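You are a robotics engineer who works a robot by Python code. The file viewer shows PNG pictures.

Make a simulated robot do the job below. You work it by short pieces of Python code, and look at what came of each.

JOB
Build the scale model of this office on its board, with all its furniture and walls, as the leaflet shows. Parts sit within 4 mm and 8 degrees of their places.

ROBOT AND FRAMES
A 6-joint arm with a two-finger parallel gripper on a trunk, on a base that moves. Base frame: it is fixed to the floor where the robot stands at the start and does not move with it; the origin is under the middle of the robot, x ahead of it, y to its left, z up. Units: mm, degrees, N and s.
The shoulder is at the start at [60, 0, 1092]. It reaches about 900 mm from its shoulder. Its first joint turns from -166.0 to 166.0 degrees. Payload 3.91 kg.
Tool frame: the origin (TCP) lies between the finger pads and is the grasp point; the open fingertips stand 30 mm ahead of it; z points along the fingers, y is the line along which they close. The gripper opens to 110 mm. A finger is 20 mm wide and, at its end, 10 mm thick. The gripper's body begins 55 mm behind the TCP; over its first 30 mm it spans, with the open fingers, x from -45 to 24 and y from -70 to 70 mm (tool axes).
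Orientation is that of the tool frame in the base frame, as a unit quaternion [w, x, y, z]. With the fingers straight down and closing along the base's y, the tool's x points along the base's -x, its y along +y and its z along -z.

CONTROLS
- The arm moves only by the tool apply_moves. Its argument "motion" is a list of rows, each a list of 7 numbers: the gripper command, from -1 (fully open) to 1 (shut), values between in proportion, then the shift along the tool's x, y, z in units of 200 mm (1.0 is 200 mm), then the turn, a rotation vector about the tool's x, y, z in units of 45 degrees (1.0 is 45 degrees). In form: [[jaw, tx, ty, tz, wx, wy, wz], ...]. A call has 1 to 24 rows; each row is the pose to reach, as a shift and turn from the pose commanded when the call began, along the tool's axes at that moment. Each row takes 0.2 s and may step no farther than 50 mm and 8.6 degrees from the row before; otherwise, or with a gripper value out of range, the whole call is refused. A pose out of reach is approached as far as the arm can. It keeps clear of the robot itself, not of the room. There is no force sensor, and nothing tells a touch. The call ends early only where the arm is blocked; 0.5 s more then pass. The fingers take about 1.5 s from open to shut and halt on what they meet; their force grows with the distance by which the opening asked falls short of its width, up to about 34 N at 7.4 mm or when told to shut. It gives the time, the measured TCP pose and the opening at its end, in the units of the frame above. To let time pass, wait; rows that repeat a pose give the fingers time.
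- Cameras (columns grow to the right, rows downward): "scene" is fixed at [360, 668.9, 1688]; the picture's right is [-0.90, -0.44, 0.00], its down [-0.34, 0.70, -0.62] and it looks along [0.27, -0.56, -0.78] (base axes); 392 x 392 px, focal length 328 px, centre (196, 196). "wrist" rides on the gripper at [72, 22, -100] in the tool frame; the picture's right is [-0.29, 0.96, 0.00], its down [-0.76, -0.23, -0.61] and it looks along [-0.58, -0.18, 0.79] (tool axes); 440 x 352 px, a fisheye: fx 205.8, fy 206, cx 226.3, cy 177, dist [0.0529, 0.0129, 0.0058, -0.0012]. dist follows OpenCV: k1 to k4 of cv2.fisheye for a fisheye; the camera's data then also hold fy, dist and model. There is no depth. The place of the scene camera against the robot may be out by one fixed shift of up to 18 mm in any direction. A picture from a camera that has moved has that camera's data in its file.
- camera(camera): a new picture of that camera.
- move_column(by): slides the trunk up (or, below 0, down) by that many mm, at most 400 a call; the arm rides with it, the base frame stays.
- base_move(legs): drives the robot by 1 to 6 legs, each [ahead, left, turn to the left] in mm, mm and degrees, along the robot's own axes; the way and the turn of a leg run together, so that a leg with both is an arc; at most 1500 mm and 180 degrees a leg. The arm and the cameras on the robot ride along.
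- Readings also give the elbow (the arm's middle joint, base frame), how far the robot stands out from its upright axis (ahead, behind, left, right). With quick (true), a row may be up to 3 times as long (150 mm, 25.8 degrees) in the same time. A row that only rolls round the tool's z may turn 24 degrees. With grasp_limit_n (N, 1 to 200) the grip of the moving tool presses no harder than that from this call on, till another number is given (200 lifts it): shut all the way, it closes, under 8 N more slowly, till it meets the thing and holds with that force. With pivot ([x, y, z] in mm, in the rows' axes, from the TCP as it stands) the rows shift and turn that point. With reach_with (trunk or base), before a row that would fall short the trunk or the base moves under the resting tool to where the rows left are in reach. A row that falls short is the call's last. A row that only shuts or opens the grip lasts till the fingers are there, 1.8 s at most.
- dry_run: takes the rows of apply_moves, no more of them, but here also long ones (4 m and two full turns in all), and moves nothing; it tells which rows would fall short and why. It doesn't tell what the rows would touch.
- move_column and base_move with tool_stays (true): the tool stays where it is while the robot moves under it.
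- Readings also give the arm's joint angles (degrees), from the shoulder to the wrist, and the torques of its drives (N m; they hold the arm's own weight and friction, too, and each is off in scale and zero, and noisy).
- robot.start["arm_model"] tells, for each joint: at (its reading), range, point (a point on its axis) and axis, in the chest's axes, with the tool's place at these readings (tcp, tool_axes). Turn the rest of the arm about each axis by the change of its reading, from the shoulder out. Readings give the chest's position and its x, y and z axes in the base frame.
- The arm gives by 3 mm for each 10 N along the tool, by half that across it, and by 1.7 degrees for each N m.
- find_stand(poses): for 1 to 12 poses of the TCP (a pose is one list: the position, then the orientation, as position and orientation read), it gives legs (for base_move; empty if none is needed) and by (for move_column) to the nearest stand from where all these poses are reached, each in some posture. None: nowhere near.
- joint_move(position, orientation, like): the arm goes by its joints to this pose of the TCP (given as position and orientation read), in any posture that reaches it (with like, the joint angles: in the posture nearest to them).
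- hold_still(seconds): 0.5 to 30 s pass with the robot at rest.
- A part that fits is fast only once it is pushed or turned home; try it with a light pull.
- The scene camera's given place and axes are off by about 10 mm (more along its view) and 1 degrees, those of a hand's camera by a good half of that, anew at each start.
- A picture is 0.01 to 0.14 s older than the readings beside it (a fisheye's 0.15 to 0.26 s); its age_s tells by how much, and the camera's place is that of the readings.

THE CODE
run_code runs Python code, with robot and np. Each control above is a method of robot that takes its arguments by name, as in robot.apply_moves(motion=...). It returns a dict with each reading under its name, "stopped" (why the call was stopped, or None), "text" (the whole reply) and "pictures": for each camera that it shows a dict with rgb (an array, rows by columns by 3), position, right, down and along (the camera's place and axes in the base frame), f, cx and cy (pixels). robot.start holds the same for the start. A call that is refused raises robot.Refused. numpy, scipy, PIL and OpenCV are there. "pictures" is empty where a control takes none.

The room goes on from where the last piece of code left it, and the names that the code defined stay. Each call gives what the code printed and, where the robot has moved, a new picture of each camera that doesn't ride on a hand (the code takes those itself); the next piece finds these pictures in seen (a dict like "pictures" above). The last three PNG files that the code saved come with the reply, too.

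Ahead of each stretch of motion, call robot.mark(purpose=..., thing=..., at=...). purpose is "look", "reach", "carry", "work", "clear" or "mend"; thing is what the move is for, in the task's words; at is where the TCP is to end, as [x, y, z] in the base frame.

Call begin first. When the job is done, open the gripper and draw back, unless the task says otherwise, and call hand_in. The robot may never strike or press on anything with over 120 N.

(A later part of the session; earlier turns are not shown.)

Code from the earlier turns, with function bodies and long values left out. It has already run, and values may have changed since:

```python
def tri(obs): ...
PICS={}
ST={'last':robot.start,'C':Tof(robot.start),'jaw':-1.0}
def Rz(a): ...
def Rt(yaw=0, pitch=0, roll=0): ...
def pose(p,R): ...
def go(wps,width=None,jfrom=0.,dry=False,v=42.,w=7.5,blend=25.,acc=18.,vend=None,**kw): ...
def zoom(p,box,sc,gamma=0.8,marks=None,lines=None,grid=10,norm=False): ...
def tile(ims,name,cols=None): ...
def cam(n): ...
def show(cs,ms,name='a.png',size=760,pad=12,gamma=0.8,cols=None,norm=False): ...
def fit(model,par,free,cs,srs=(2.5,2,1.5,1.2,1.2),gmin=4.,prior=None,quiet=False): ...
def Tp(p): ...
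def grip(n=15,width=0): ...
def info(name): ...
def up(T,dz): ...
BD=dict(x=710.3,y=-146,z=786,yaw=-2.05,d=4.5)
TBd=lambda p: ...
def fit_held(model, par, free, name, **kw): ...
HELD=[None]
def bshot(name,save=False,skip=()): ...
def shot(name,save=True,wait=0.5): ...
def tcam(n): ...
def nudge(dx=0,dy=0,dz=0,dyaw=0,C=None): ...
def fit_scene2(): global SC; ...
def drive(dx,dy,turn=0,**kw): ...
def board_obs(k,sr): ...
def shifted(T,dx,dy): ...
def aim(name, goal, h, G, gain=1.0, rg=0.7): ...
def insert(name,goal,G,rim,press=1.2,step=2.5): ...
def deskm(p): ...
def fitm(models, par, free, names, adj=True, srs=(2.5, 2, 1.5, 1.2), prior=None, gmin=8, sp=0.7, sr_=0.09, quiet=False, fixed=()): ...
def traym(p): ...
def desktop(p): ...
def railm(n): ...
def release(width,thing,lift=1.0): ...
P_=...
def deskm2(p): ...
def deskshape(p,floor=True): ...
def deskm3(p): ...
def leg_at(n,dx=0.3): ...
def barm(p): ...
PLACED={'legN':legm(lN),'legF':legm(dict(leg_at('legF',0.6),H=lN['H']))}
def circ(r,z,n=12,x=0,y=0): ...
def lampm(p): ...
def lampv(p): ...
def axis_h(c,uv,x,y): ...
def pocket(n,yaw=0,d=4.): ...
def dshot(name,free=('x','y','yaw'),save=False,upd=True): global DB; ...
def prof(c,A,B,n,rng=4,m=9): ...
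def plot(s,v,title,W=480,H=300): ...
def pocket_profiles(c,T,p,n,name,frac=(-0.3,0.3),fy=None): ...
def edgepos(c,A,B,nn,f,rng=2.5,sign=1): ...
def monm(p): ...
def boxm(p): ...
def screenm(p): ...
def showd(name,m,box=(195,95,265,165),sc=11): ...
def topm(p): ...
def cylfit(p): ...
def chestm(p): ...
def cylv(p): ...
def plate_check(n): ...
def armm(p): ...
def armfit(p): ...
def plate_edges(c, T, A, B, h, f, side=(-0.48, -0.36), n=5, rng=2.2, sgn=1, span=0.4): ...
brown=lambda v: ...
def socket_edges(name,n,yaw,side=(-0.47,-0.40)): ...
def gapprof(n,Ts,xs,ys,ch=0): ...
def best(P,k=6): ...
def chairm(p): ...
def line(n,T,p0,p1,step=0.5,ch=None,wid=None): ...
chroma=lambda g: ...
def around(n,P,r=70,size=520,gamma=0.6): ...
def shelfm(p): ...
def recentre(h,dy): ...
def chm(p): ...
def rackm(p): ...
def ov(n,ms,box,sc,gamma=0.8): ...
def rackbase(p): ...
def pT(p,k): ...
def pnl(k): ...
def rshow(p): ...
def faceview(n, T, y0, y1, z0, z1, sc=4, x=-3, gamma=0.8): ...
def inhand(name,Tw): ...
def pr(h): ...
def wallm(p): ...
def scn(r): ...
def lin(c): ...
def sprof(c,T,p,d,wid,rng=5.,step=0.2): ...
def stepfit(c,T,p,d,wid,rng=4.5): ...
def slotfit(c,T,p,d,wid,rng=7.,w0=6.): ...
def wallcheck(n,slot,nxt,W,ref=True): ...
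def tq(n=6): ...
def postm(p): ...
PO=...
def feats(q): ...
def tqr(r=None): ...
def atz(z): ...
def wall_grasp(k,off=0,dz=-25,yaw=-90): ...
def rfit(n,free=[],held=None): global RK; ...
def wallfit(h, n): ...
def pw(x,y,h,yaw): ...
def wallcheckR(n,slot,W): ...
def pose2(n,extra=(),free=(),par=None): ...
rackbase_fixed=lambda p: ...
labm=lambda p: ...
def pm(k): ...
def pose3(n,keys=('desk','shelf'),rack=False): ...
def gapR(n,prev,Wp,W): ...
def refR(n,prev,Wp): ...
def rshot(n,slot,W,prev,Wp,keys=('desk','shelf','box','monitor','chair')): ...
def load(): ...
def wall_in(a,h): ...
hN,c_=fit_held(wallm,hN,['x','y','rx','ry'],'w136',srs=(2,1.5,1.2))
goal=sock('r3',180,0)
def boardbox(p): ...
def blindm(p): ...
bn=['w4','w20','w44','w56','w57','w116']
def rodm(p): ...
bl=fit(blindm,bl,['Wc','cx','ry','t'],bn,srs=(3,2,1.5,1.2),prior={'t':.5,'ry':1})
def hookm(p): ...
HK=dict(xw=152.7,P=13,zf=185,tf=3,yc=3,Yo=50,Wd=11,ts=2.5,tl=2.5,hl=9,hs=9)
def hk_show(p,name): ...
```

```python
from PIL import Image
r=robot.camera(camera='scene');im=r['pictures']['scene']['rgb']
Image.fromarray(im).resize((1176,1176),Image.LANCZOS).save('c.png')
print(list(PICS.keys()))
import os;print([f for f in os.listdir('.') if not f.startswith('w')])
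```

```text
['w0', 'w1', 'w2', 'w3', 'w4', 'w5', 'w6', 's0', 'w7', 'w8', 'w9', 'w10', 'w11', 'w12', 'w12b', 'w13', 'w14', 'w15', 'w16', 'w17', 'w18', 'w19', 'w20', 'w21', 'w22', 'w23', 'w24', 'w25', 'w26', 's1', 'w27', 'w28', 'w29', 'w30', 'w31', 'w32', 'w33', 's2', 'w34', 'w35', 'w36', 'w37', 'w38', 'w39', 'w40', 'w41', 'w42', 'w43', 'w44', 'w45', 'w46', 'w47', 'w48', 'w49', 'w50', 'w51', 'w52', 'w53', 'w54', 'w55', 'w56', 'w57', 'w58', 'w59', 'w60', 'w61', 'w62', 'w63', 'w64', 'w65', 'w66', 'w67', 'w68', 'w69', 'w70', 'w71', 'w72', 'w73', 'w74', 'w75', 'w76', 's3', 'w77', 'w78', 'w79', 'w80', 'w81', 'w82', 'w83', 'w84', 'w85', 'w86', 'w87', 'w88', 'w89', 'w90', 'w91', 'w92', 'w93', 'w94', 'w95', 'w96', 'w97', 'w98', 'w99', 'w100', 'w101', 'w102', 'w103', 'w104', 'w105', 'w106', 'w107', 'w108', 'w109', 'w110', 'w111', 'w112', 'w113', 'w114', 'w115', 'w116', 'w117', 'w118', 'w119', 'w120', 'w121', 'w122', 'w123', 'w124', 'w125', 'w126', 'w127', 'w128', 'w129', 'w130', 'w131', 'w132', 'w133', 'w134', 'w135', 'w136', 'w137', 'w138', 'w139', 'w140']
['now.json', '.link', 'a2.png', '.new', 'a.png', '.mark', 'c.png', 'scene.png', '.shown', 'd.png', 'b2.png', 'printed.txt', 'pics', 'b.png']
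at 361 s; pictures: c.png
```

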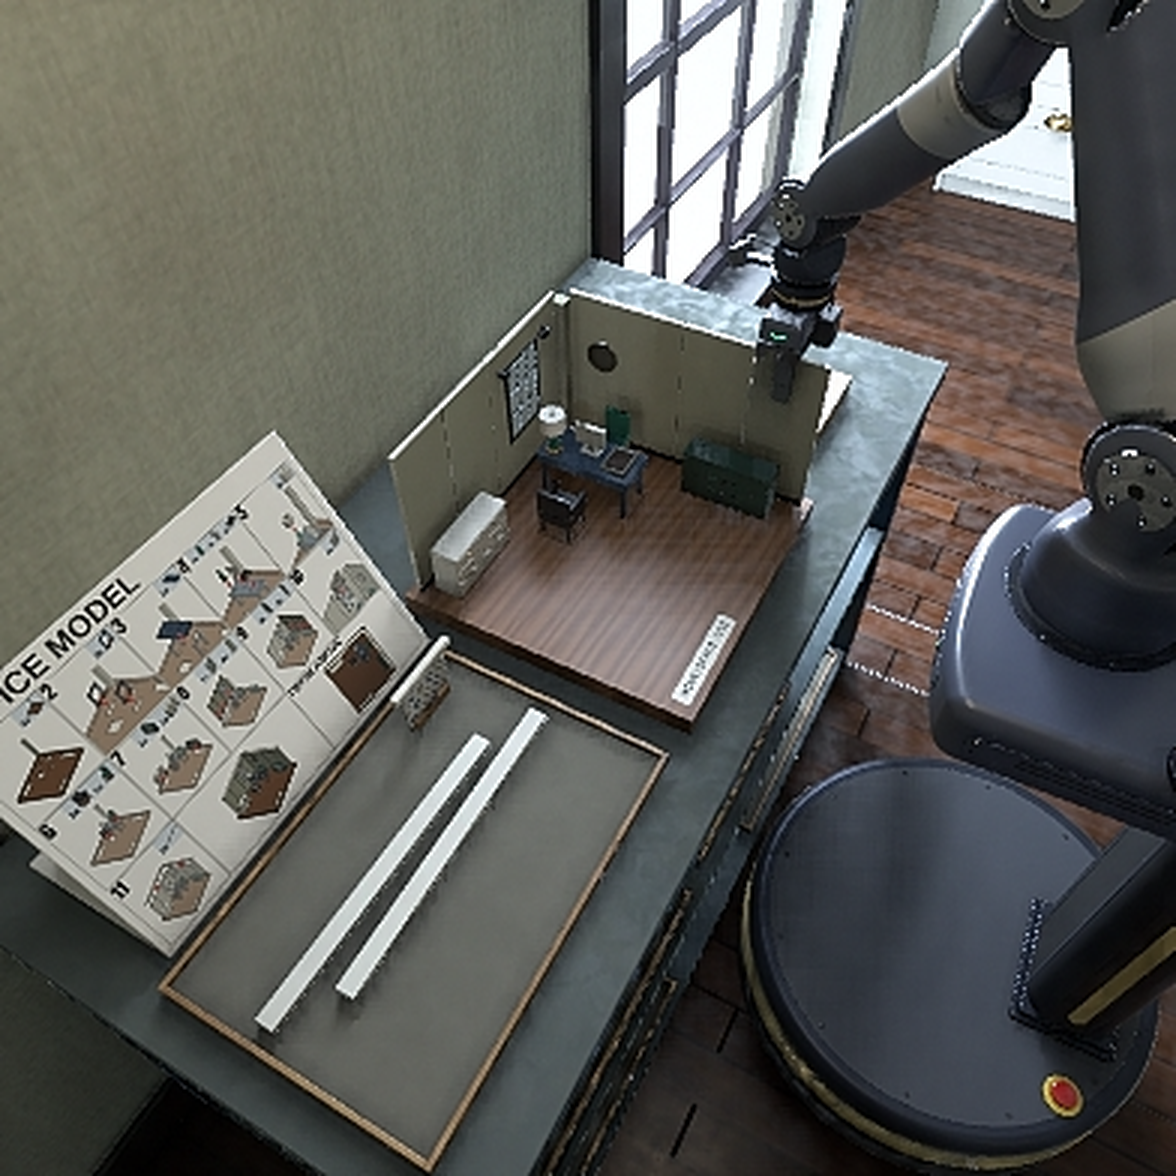

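```python
HK.update(P=11.8,tl=1.8,ts=1.8,hl=6.5,hs=5,Yo=49.7)
hk_show(HK,'d.png')
```

```text
at 361 s; pictures: d.png
```

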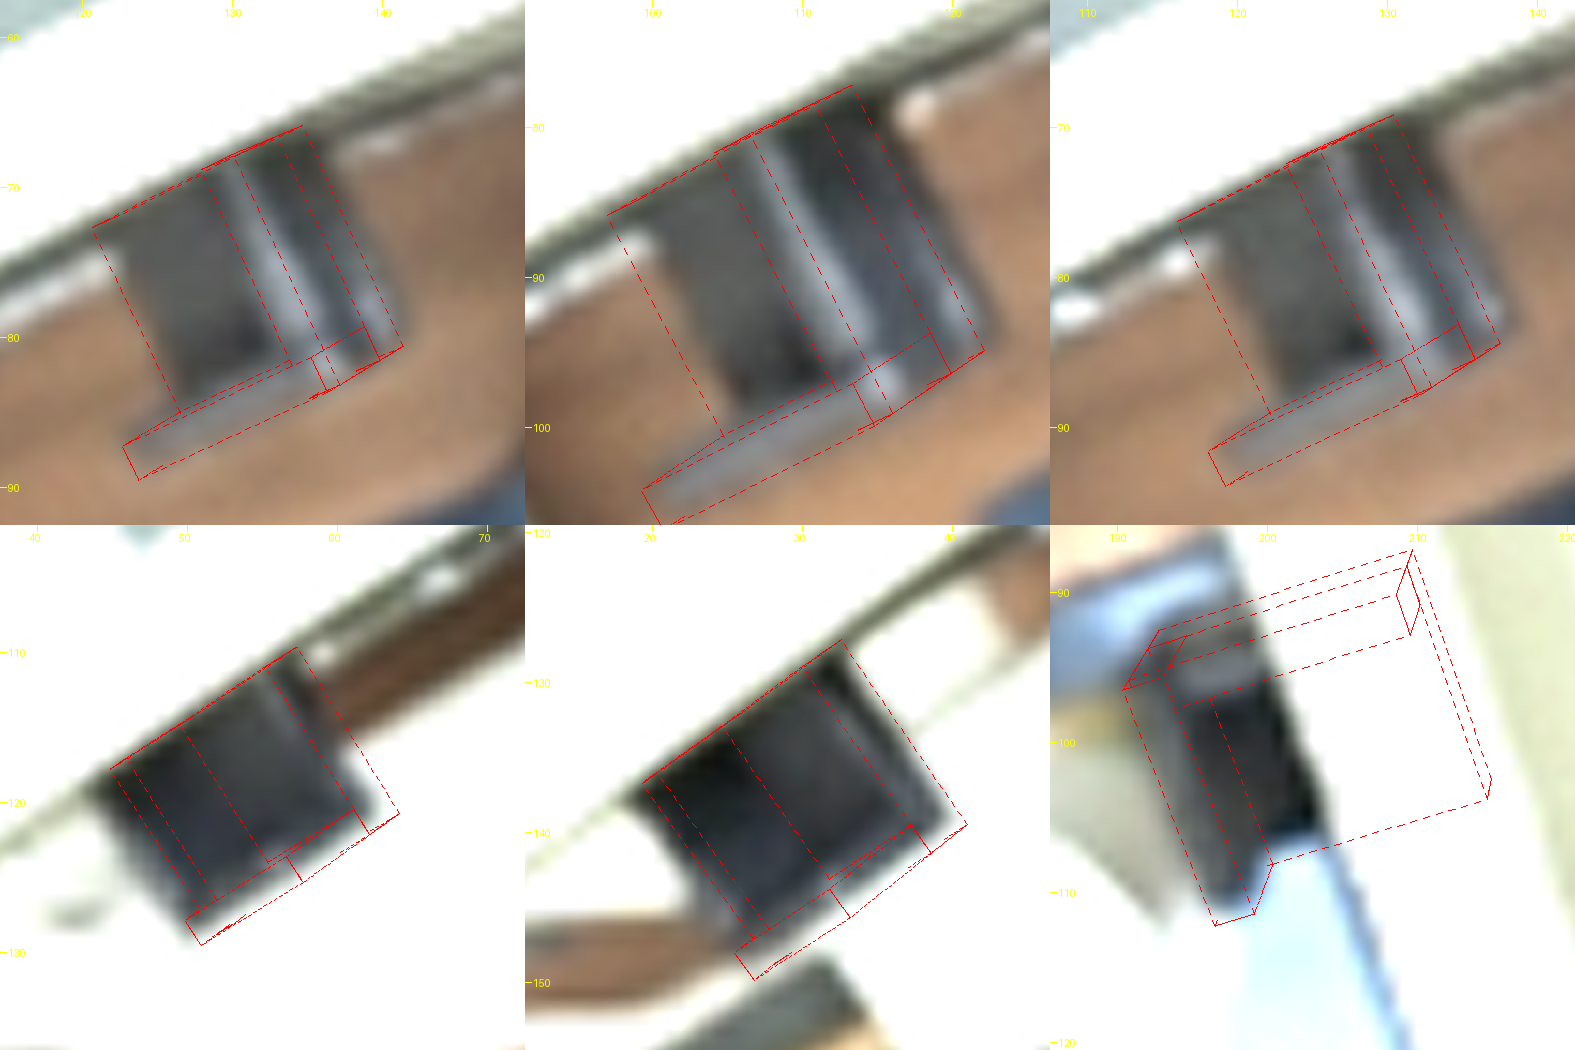

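```python
PLACED['r3']=(goal.copy(),wallm(hN)[1]);HELD[0]=None
release(26,'narrow wall panel',lift=0)
C=ST['C'].copy()
robot.mark(purpose='reach',thing='blind',at=[779,220,925])
wps=[up(C,85),pose([660,-30,1055],Rt(-92)),pose([765,190,975],Rt(-12)),pose([779,220,925],Rt(-3))]
go(wps,width=110,jfrom=1.2,blend=22)
p=shot('w141');info('w141')
r=robot.camera(camera='scene');Image.fromarray(r['pictures']['scene']['rgb']).resize((980,980),Image.LANCZOS).save('c.png')
```

```text
t 361.6 pos [562.8, -239.0, 975.7] err [-0.95 -2.94 -1.58] rot [-0.01 -0.28  0.11] w 26.0 stop None 
   q [27.7, 39.4, 0.0, 98.2, 0.3, 42.2, 153.9] tq [-0.12, -14.94, -0.29, -4.94, -0.15, 0.04, 0.04] chest [137.6, -48.4, 1150.4]
t 368.8 pos [778.7, 219.1, 923.6] err [-0.3 -0.9 -1.4] rot [ 0.12  0.11 -0.09] w 109.7 stop None 
   q [-24.4, 73.1, 0.0, 39.2, 0.2, 67.6, 27.5] tq [-0.09, -24.39, -0.28, -6.4, -0.06, -0.09, 0.02] chest [136.6, -46.2, 1150.2]
w141 fused-cmd [ 0.16 -1.42 -2.01] [ 0.14  0.05 -0.11]
at 369 s; pictures: scene, w141.png, c.png
```

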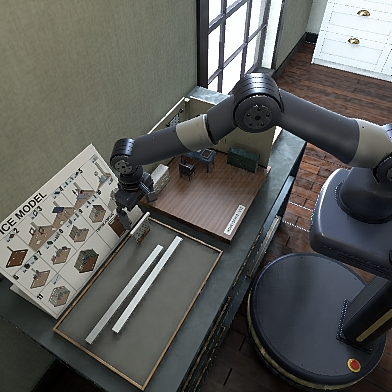

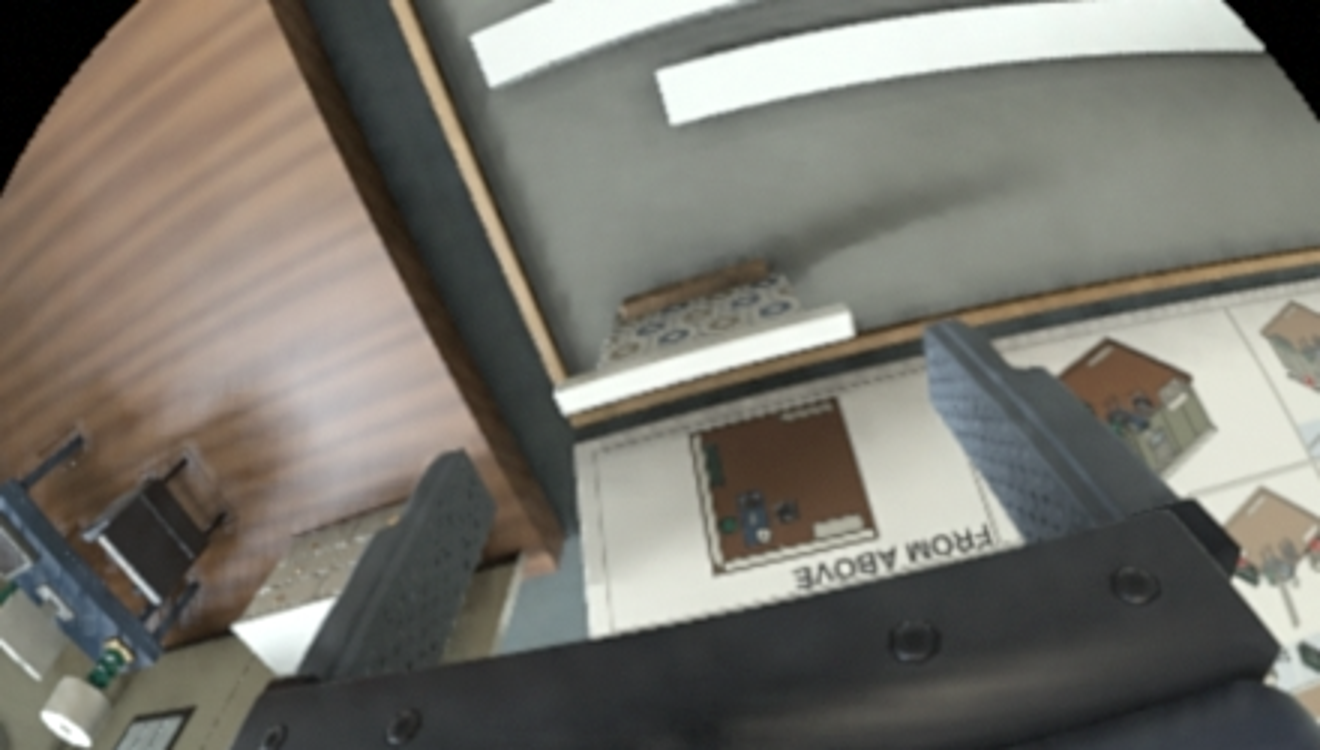

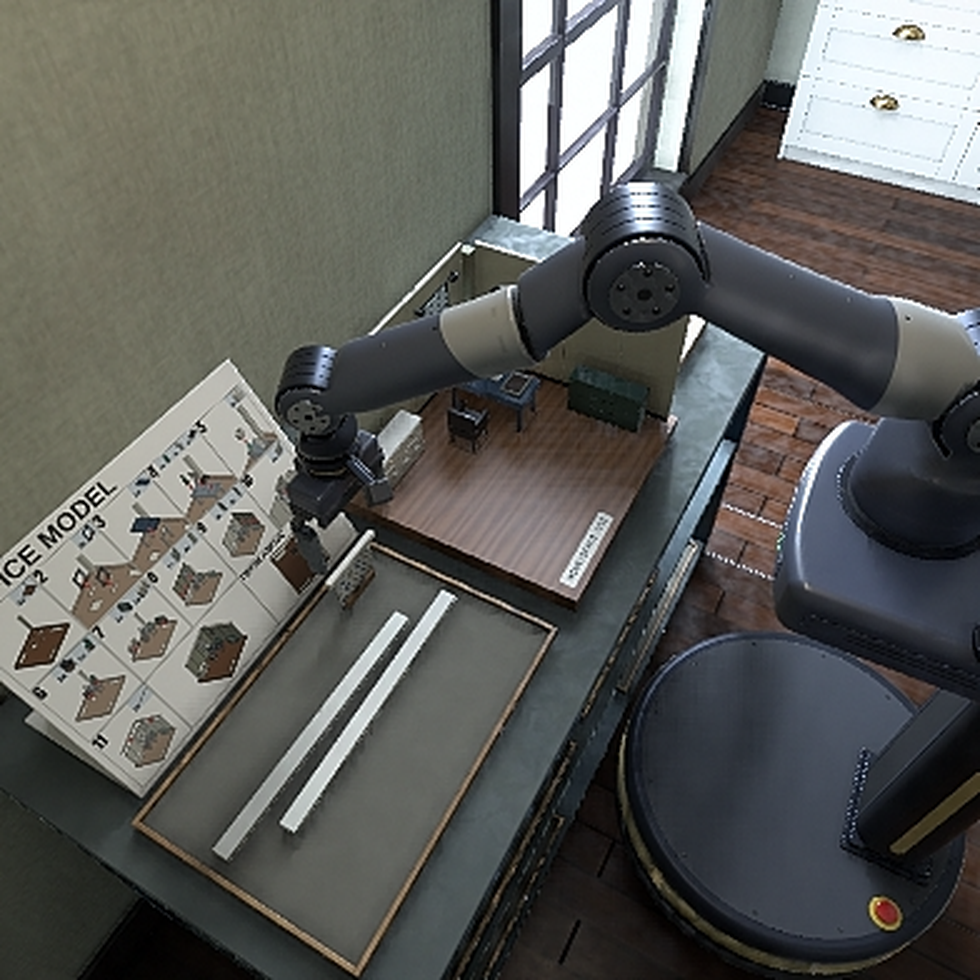

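```python
PICS['w141']['held']=None;PICS['w141']['placed']=dict(PLACED)
_=fitm([traym,railm('r1'),railm('r2'),boardbox],{**PO,**P_},[],['w141'],sp=1.5)
tile([ov('w141',[blindm(bl)],(170,70,300,160),10),zoom(cam('w141'),(170,70,300,160),10)],'d.png',1)
print(best([785,220,844],12))
```

```text
res 0.08
   w141 697 [ 0.84  0.82  0.51 -0.   -0.04  0.06]
[(74, 'w57', [91.0, 62.0], [744.0, 228.0, 905.0]), (90, 'w56', [112.0, 55.0], [742.0, 228.0, 922.0]), (125, 'w21', [285.0, 206.0], [693.0, 232.0, 928.0]), (128, 'w4', [86.0, 101.0], [725.0, 305.0, 918.0]), (155, 'w44', [83.0, 81.0], [692.0, 200.0, 967.0]), (164, 'w20', [270.0, 151.0], [697.0, 230.0, 982.0]), (190, 'w141', [232.0, 119.0], [717.0, 240.0, 1021.0]), (548, 'w126', [27.0, 187.0], [856.0, -267.0, 1085.0]), (560, 'w125', [34.0, 180.0], [856.0, -267.0, 1110.0]), (563, 'w124', [35.0, 178.0], [855.0, -267.0, 1117.0]), (627, 'w1', [383.0, 166.0], [414.0, -106.0, 1230.0]), (792, 'w0', [416.0, 186.0], [290.0, -264.0, 1229.0])]
at 369 s; pictures: d.png
```

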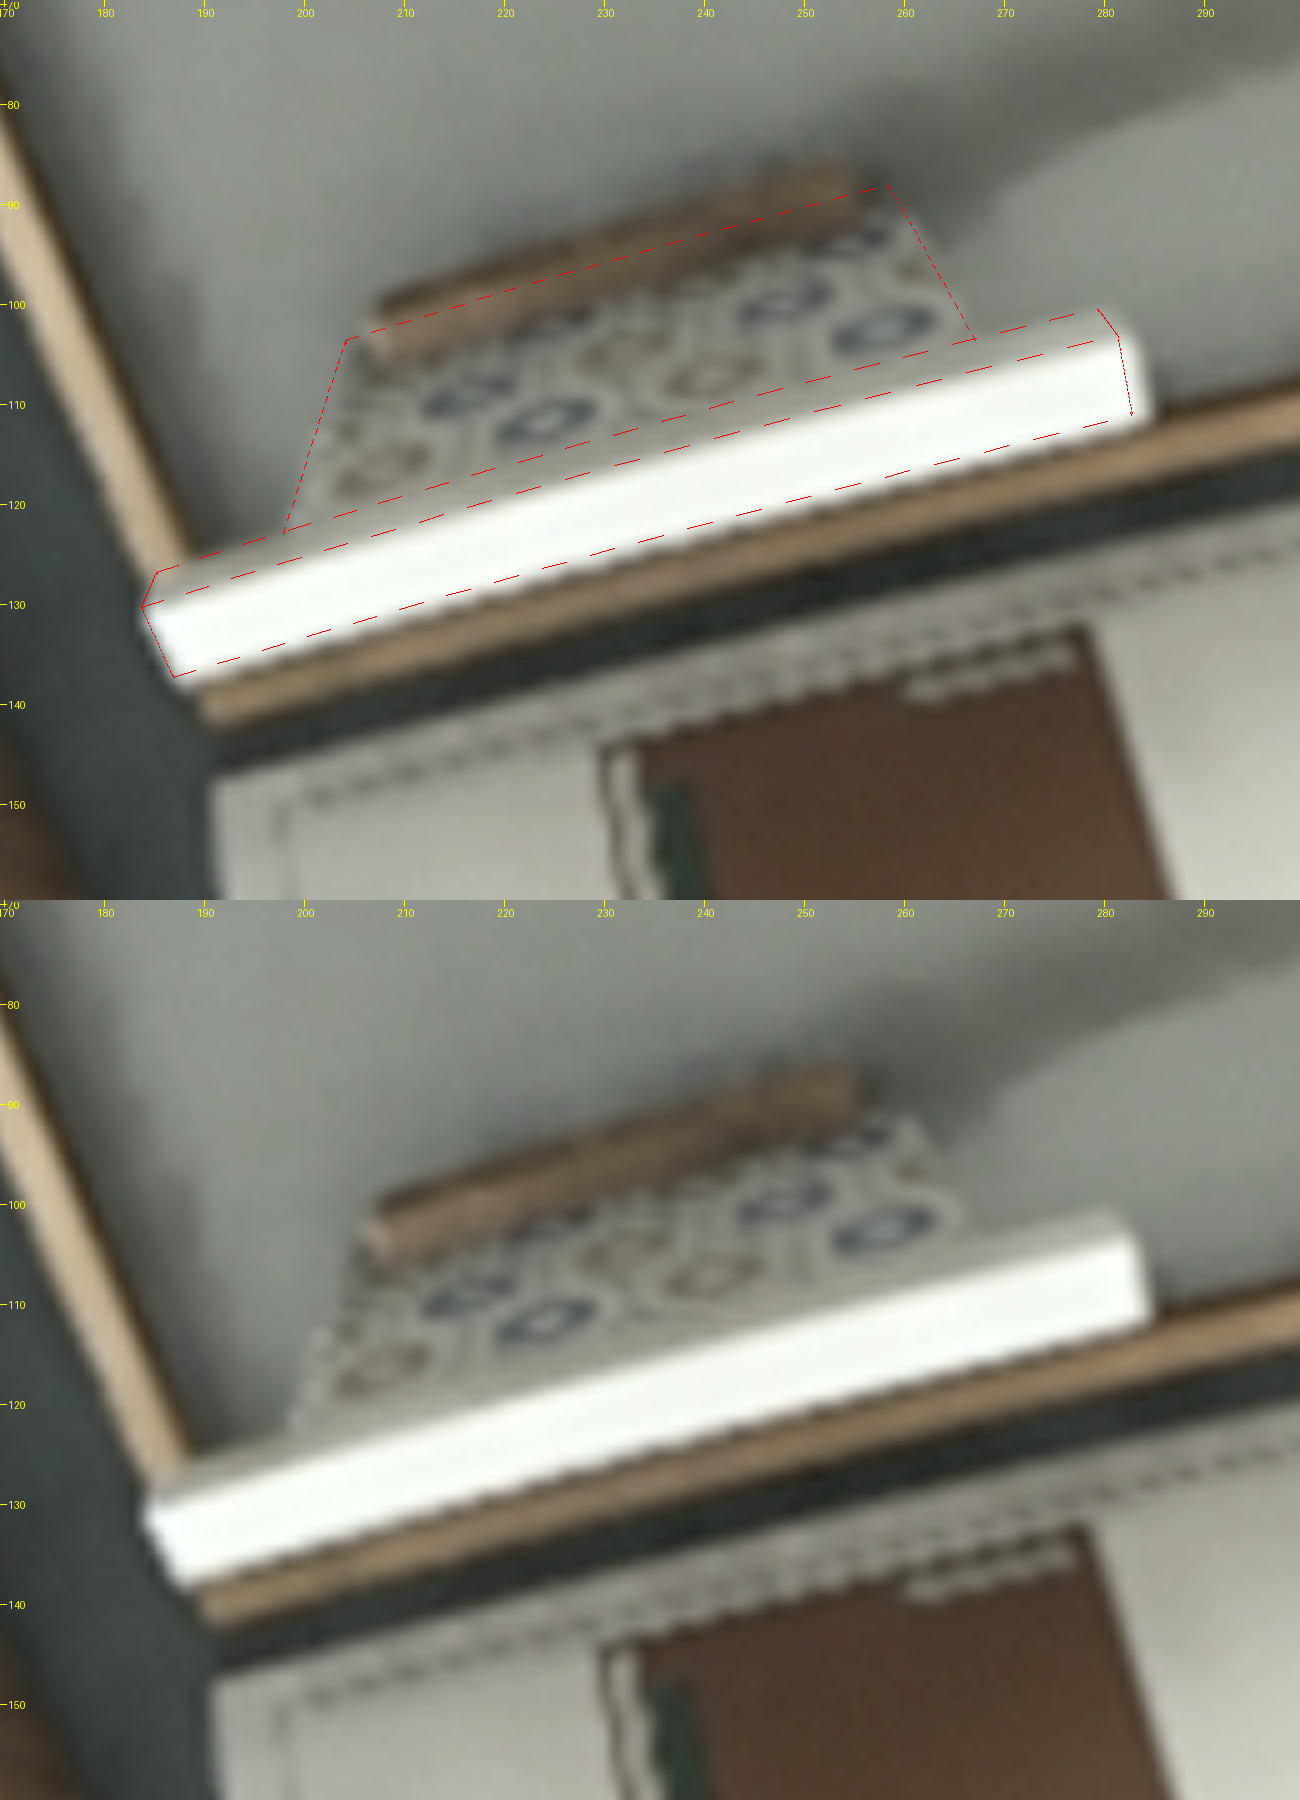

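```python
b1_=fit(blindm,bl,['x','y','yaw','L'],[cam('w141')]) if False else None
b1_=fitm([blindm],bl,['x','y','yaw','L','a'],['w141'],adj=False)
for ns in (['w141','w20','w21'],['w141','w4'],['w141','w44'],['w141','w56','w57']):
    _=fitm([rodm],b1_,['x','y','z','yaw','L'],ns,adj=False)
```

```text
x=785.89(0.09) y=220.94(0.14) yaw=-2.47(0.17) L=93.71(0.40) a=8.30(0.18) res 0.12
   w141 149 
x=787.69(0.18) y=220.39(0.13) z=841.04(0.29) yaw=-2.45(0.12) L=96.25(0.31) res 0.13
   w141 126 
   w20 107 
   w21 11 
x=786.27(0.15) y=220.90(0.18) z=844.61(0.21) yaw=-2.64(0.11) L=94.76(0.30) res 0.14
   w141 129 
   w4 204 
x=787.60(0.20) y=220.73(0.12) z=841.10(0.33) yaw=-2.58(0.13) L=95.39(0.30) res 0.17
   w141 125 
   w44 187 
x=786.43(0.14) y=220.40(0.16) z=843.98(0.23) yaw=-2.47(0.08) L=93.97(0.38) res 0.26
   w141 125 
   w56 243 
   w57 248 
at 369 s; pictures: none, as the robot has not moved
```

```python
robot.mark(purpose='reach',thing='blind',at=[780,221,870])
go(pose([779.3,221.5,881],Rt(-2.4)))
p=shot('w142');info('w142')
PICS['w142']['held']=None;PICS['w142']['placed']=dict(PLACED)
_=fitm([traym,railm('r1'),railm('r2'),boardbox],{**PO,**P_},[],['w142'],sp=1.5)
b2_=fitm([rodm],b1_,['x','y','z','yaw','L','a'],['w141','w142'],adj=False)
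print(PICS['w142']['Tb'][:3,3]);pr(inhand('w142',Tp(b2_)))
tile([ov('w142',[blindm(b2_)],(130,70,330,190),7)],'c.png',1)
```

```text
t 370.3 pos [780.2, 220.2, 879.6] err [ 0.9 -1.3 -1.4] rot [ 0.11 -0.   -0.24] w 109.7 stop None 
   q [-24.4, 77.7, 0.0, 37.7, 0.2, 64.6, 27.0] tq [-0.13, -23.76, -0.3, -6.6, -0.03, -0.08, 0.03] chest [136.7, -46.1, 1150.2]
w142 fused-cmd [ 1.49 -1.85 -1.79] [ 0.13  0.02 -0.26]
 res 0.1
   w142 571 [-0.76  0.24  0.47  0.01 -0.    0.12]
x=787.34(0.41) y=220.43(0.16) z=841.88(0.88) yaw=-2.58(0.12) L=95.47(0.61) a=8.54(0.13) res 0.11
   w141 130 
   w142 182 
[780.03 219.89 879.68]
{'x': 7.29, 'y': 0.77, 'z': -37.8, 'yaw': -0.05, 'rx': -0.14, 'ry': 0.15}
at 371 s; pictures: scene, w142.png, c.png
```

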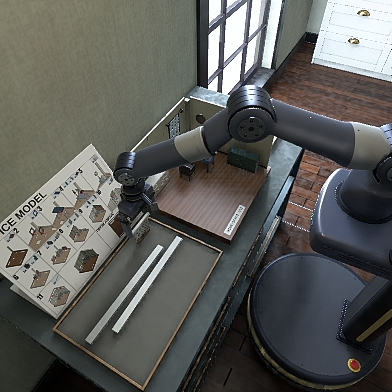

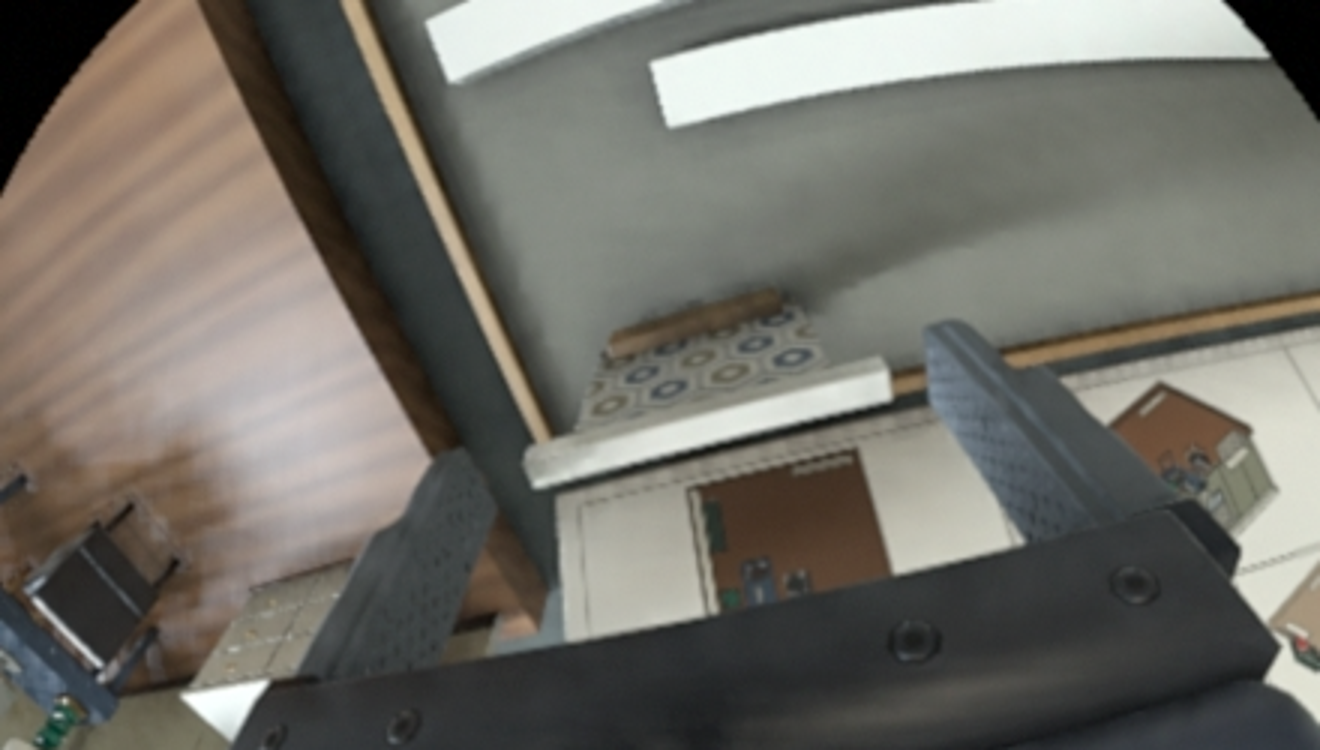

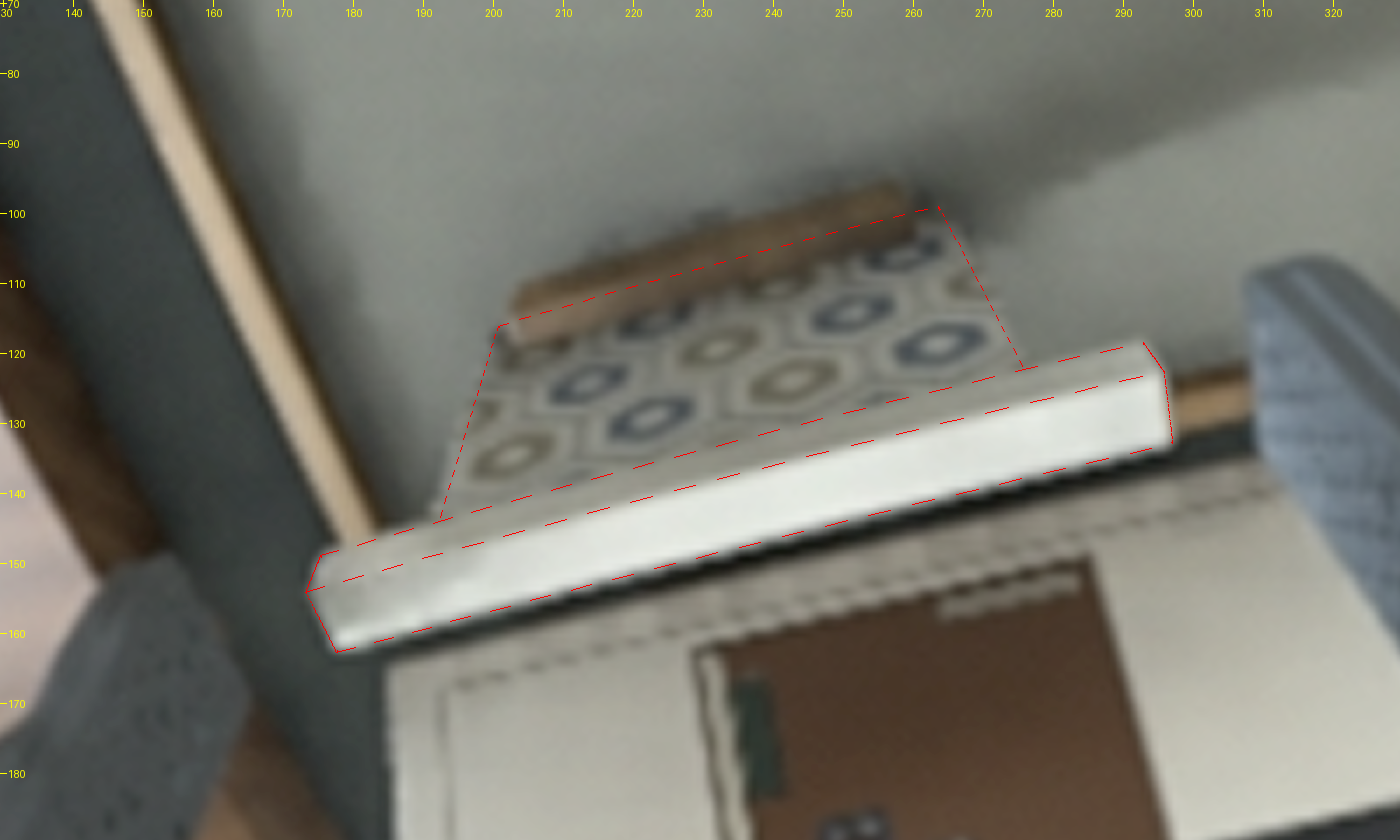

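```python
Tb=PICS['w142']['Tb']
fm=(Tb,[(-10,10,55,65,0,30),(-10,10,-65,-55,0,30)])
tile([ov('w142',[fm],(295,95,365,175),11,0.7),ov('w142',[fm],(110,135,180,215),11,0.5)],'d.png',2)
_=fitm([blindm],b2_,['x','y','z','yaw','L','a','h','Wc','cx'],['w141','w142','w4','w20','w44','w56','w57'],adj=True,sp=0.5)
```

```text
x=786.79(0.31) y=220.54(0.21) z=841.73(0.44) yaw=-2.72(0.07) L=95.18(0.33) a=8.28(0.06) h=8.44(0.10) Wc=71.65(0.24) cx=-1.09(0.11) res 0.17
   w141 157 [ 0.45  0.61 -0.17  0.02 -0.07 -0.01]
   w142 222 [-1.04  0.36 -0.16 -0.03  0.02  0.01]
   w4 290 [-0.75  0.27 -0.33  0.01  0.12 -0.01]
   w20 136 [ 0.4  -0.05  0.14 -0.04 -0.04 -0.  ]
   w44 256 [ 0.72 -0.07  0.89 -0.02  0.03  0.01]
   w56 270 [-0.11 -0.96 -0.46  0.02 -0.01 -0.03]
   w57 312 [ 0.34 -0.16  0.08  0.03 -0.06 -0.  ]
at 371 s; pictures: d.png
```

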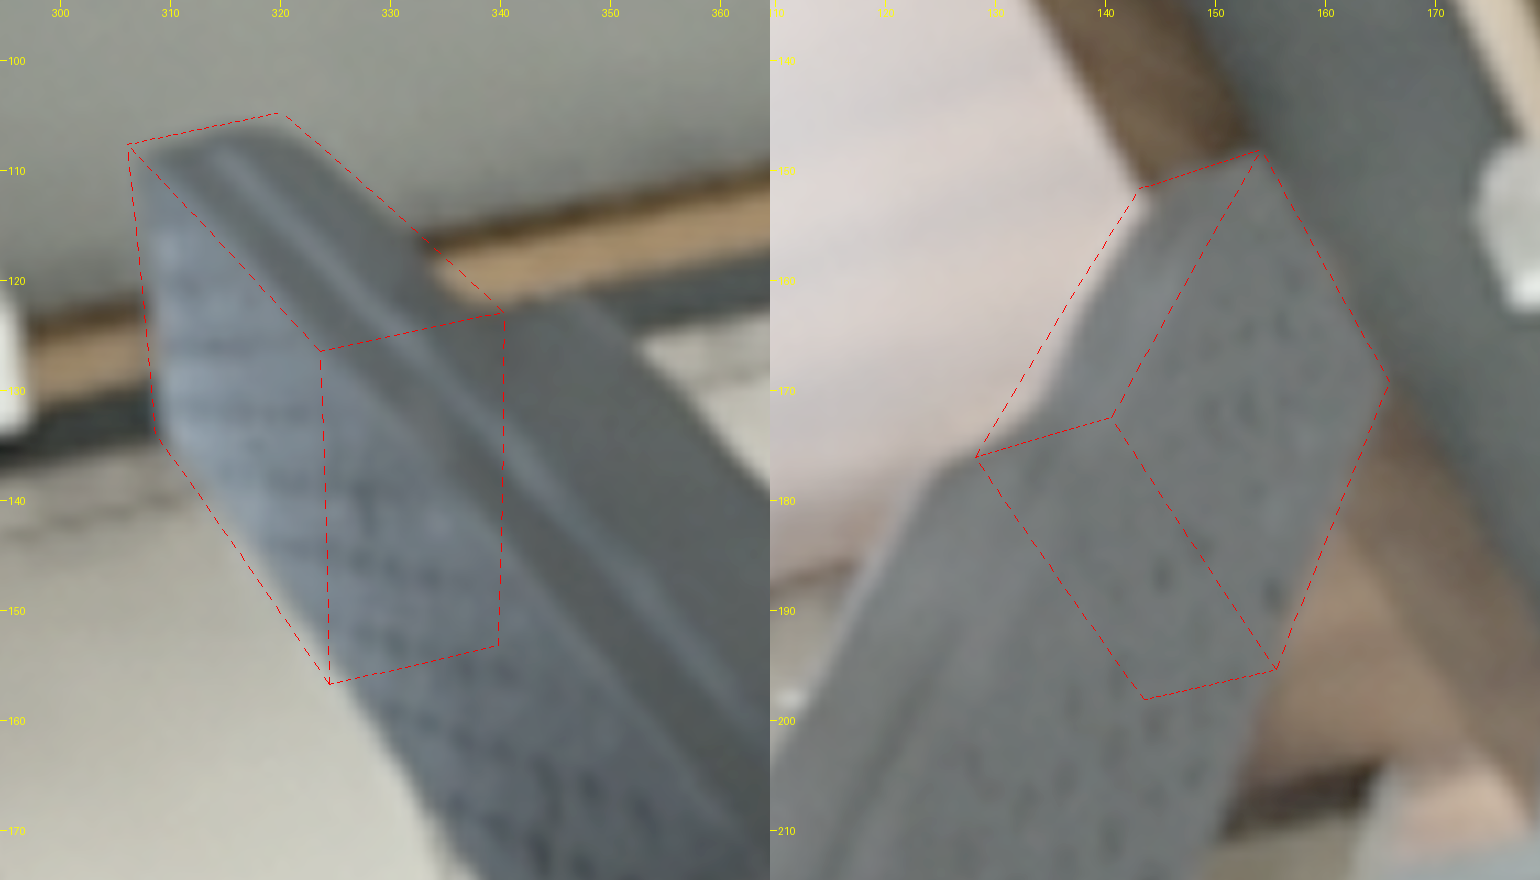

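```python
bl2=_
pr(inhand('w142',Tp(bl2)))
C=ST['C']
go(pose(C[:3,3]+[1.0,0.8,-12.0],Rz(-0.1)@C[:3,:3]))
p=shot('w143',save=False);info('w143');tqr()
PICS['w143']['held']=None;PICS['w143']['placed']=dict(PLACED)
_=fitm([traym,railm('r1'),railm('r2'),boardbox,rodm],{**PO,**P_,**bl2},[],['w143'],sp=1.5) if False else fitm([traym,railm('r1'),railm('r2'),boardbox],{**PO,**P_},[],['w143'],sp=1.5)
print(PICS['w143']['Tb'][:3,3])
b3_=fitm([rodm],bl2,['x','y','z','yaw'],['w143'],adj=False);pr(inhand('w143',Tp(b3_)))
tile([ov('w143',[blindm(b3_)],(130,70,330,190),7)],'c.png',1)
```

```text
{'x': 7.03, 'y': 0.78, 'z': -37.33, 'yaw': -0.07, 'rx': -0.1, 'ry': 0.13}
t 371.5 pos [780.9, 221.3, 866.3] err [ 0.6 -1.  -2.7] rot [ 0.11 -0.   -0.14] w 109.7 stop None 
   q [-24.5, 79.4, 0.0, 36.3, 0.2, 64.3, 27.1] tq [-0.11, -24.21, -0.23, -6.47, -0.05, 0.1, 0.01] chest [136.7, -46.1, 1150.2]
w143 fused-cmd [ 0.58 -1.19 -2.64] [ 0.13  0.02 -0.16]
   j1 0.46 j2 -0.27 j4 0.14 j5 -0.07 j6 -0.03
 res 0.08
   w143 558 [ 0.42  0.14  1.14  0.02 -0.02  0.12]
[781.31 221.25 867.5 ]
x=787.25(0.20) y=220.32(0.13) z=841.75(0.35) yaw=-2.65(0.16) res 0.1
   w143 188 
{'x': 5.98, 'y': -0.74, 'z': -25.74, 'yaw': -0.11, 'rx': -0.15, 'ry': 0.17}
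at 372 s; pictures: scene, c.png
```

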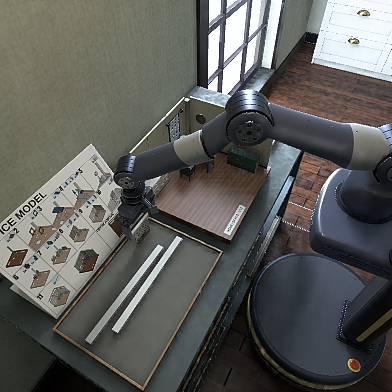

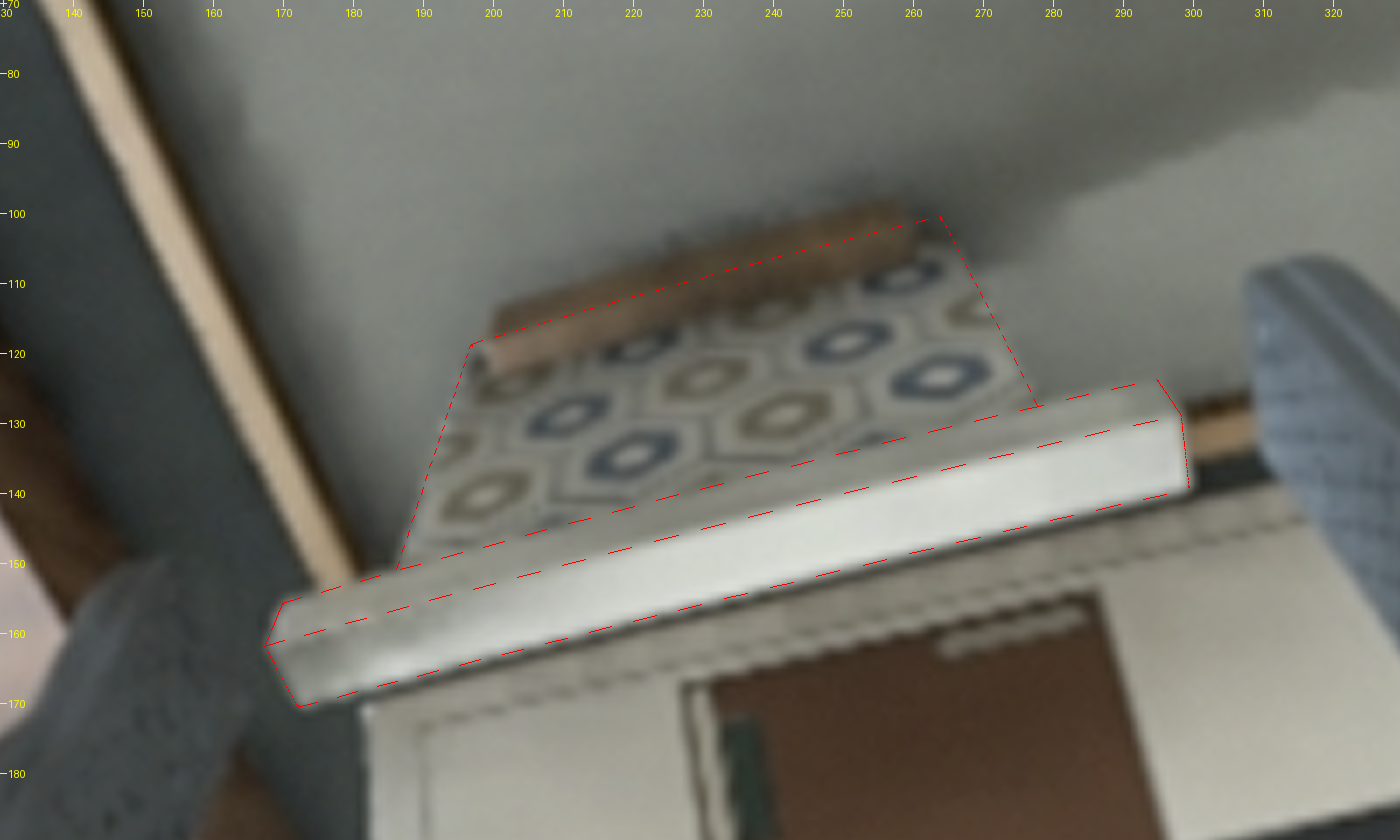

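```python
grip(14)
p=shot('w144',save=False);info('w144');tqr();print(ST['last']['opening'] if 'opening' in ST['last'] else ST['last'].keys())
hB0={**bl2,**inhand('w143',Tp(b3_))}
hB,c=fit_held(rodm,hB0,['x','y','z','yaw'],'w144');pr(hB)
tile([ov(c,[blindm(hB)],(130,70,330,190),7)],'d.png',1)
```

```text
t 373.3 pos [780.5, 219.5, 868.7] err [ 0.2 -2.8 -0.3] rot [-0.   -0.11 -0.14] w 94.6 stop None 
   q [-24.5, 79.2, 0.0, 36.6, 0.0, 64.1, 27.2] tq [-0.06, -24.61, -0.34, -6.02, -0.01, -0.08, -0.02] chest [136.7, -46.2, 1150.2]
w144 fused-cmd [ 0.22 -2.37 -0.2 ] [ 0.01 -0.09 -0.18]
   j1 0.12 j2 0.31 j4 0.03 j5 0.03 j6 0.00
dict_keys(['stopped', 'text', 'time_s', 'position', 'orientation', 'width', 'joint angles', 'joint torques', 'elbow', 'trunk travel left (down, up)', 'robot x, y, heading', 'stands out', 'chest position', 'chest axes', 'pictures'])
x=6.73(0.75) y=-0.74(5.00) z=-27.19(1.35) yaw=-0.10(0.13) n [245] res 0.11018361626726063
{'x': 6.73, 'y': -0.74, 'z': -27.19, 'yaw': -0.1, 'rx': -0.15, 'ry': 0.17}
at 374 s; pictures: scene, d.png
```

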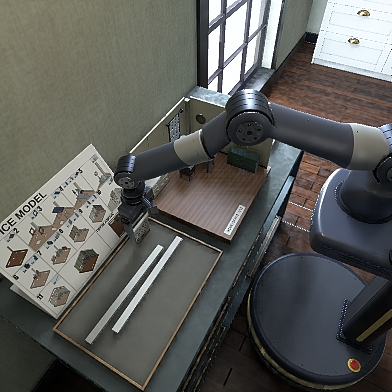

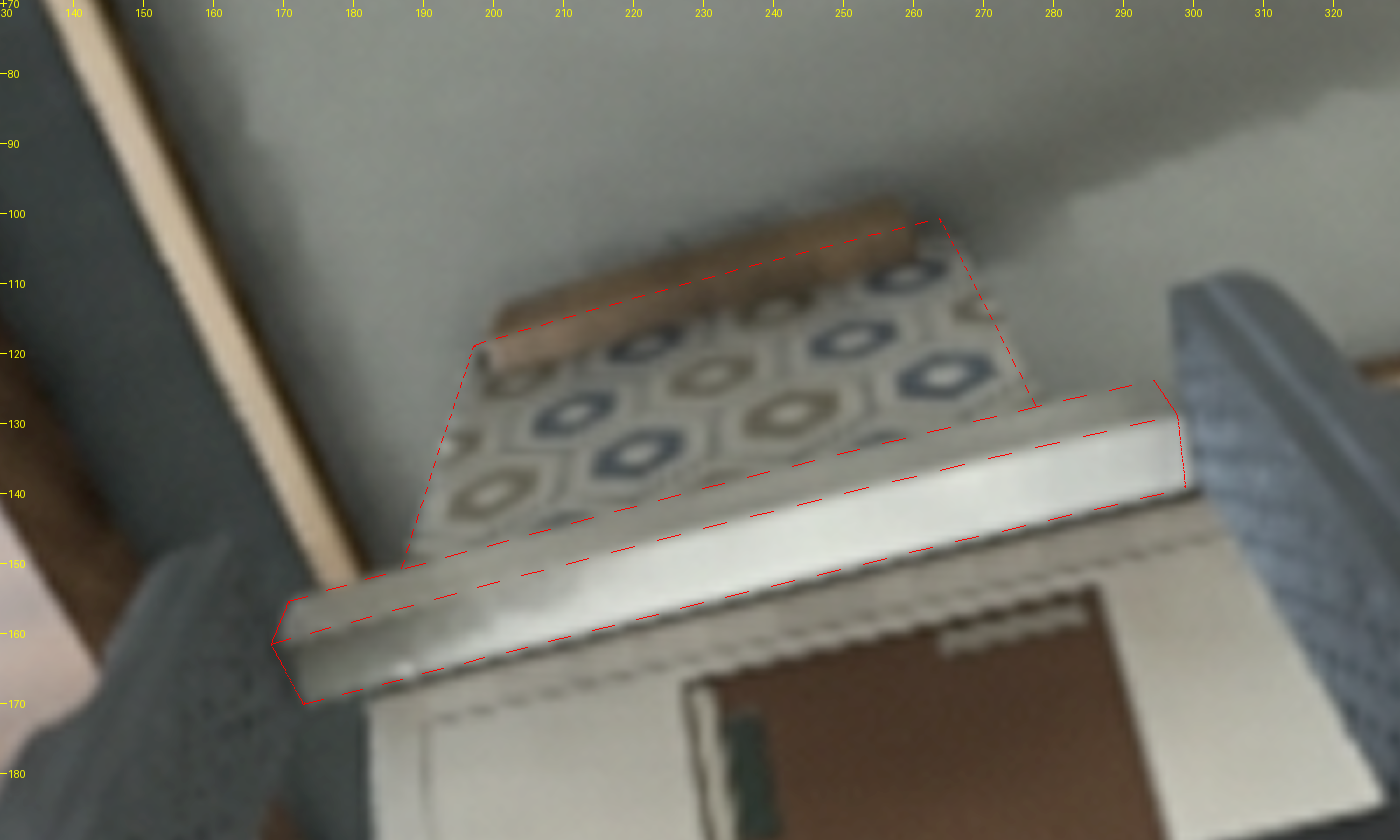

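```python
robot.mark(purpose='carry',thing='blind',at=[851,-148,1007])
C=ST['C'];go(up(C,45),v=25,acc=10)
p=shot('w145',save=False,wait=0.5);info('w145');tqr()
hB0={**hB0,'y':0,'L':95.3,'D':76.5}
hB,c=fit_held(blindm,hB0,['x','y','z','yaw','rx','ry','D'],'w145');pr(hB)
tile([ov(c,[blindm(hB)],(130,70,330,190),7),zoom(c,(130,70,330,190),7)],'c.png',1)
```

```text
t 375.1 pos [781.3, 221.2, 913.1] err [ 1.  -1.1 -0.9] rot [ 0.    0.   -0.14] w 94.6 stop None 
   q [-24.6, 74.5, 0.0, 38.1, 0.0, 67.4, 27.2] tq [-0.06, -23.76, -0.39, -6.75, -0.09, 0.09, 0.02] chest [136.7, -46.1, 1150.2]
w145 fused-cmd [ 0.57 -1.34 -1.53] [ 0.01  0.04 -0.15]
   j1 0.12 j2 0.07 j4 0.01 j5 -0.06 j6 -0.03
x=6.09(0.51) y=0.34(0.58) z=-26.06(0.91) yaw=-0.34(0.42) rx=-0.58(0.71) ry=0.42(0.74) D=78.66(2.60) n [322] res 0.1950288942364802
{'x': 6.09, 'y': 0.34, 'z': -26.06, 'yaw': -0.34, 'rx': -0.58, 'ry': 0.42}
at 376 s; pictures: scene, c.png
```

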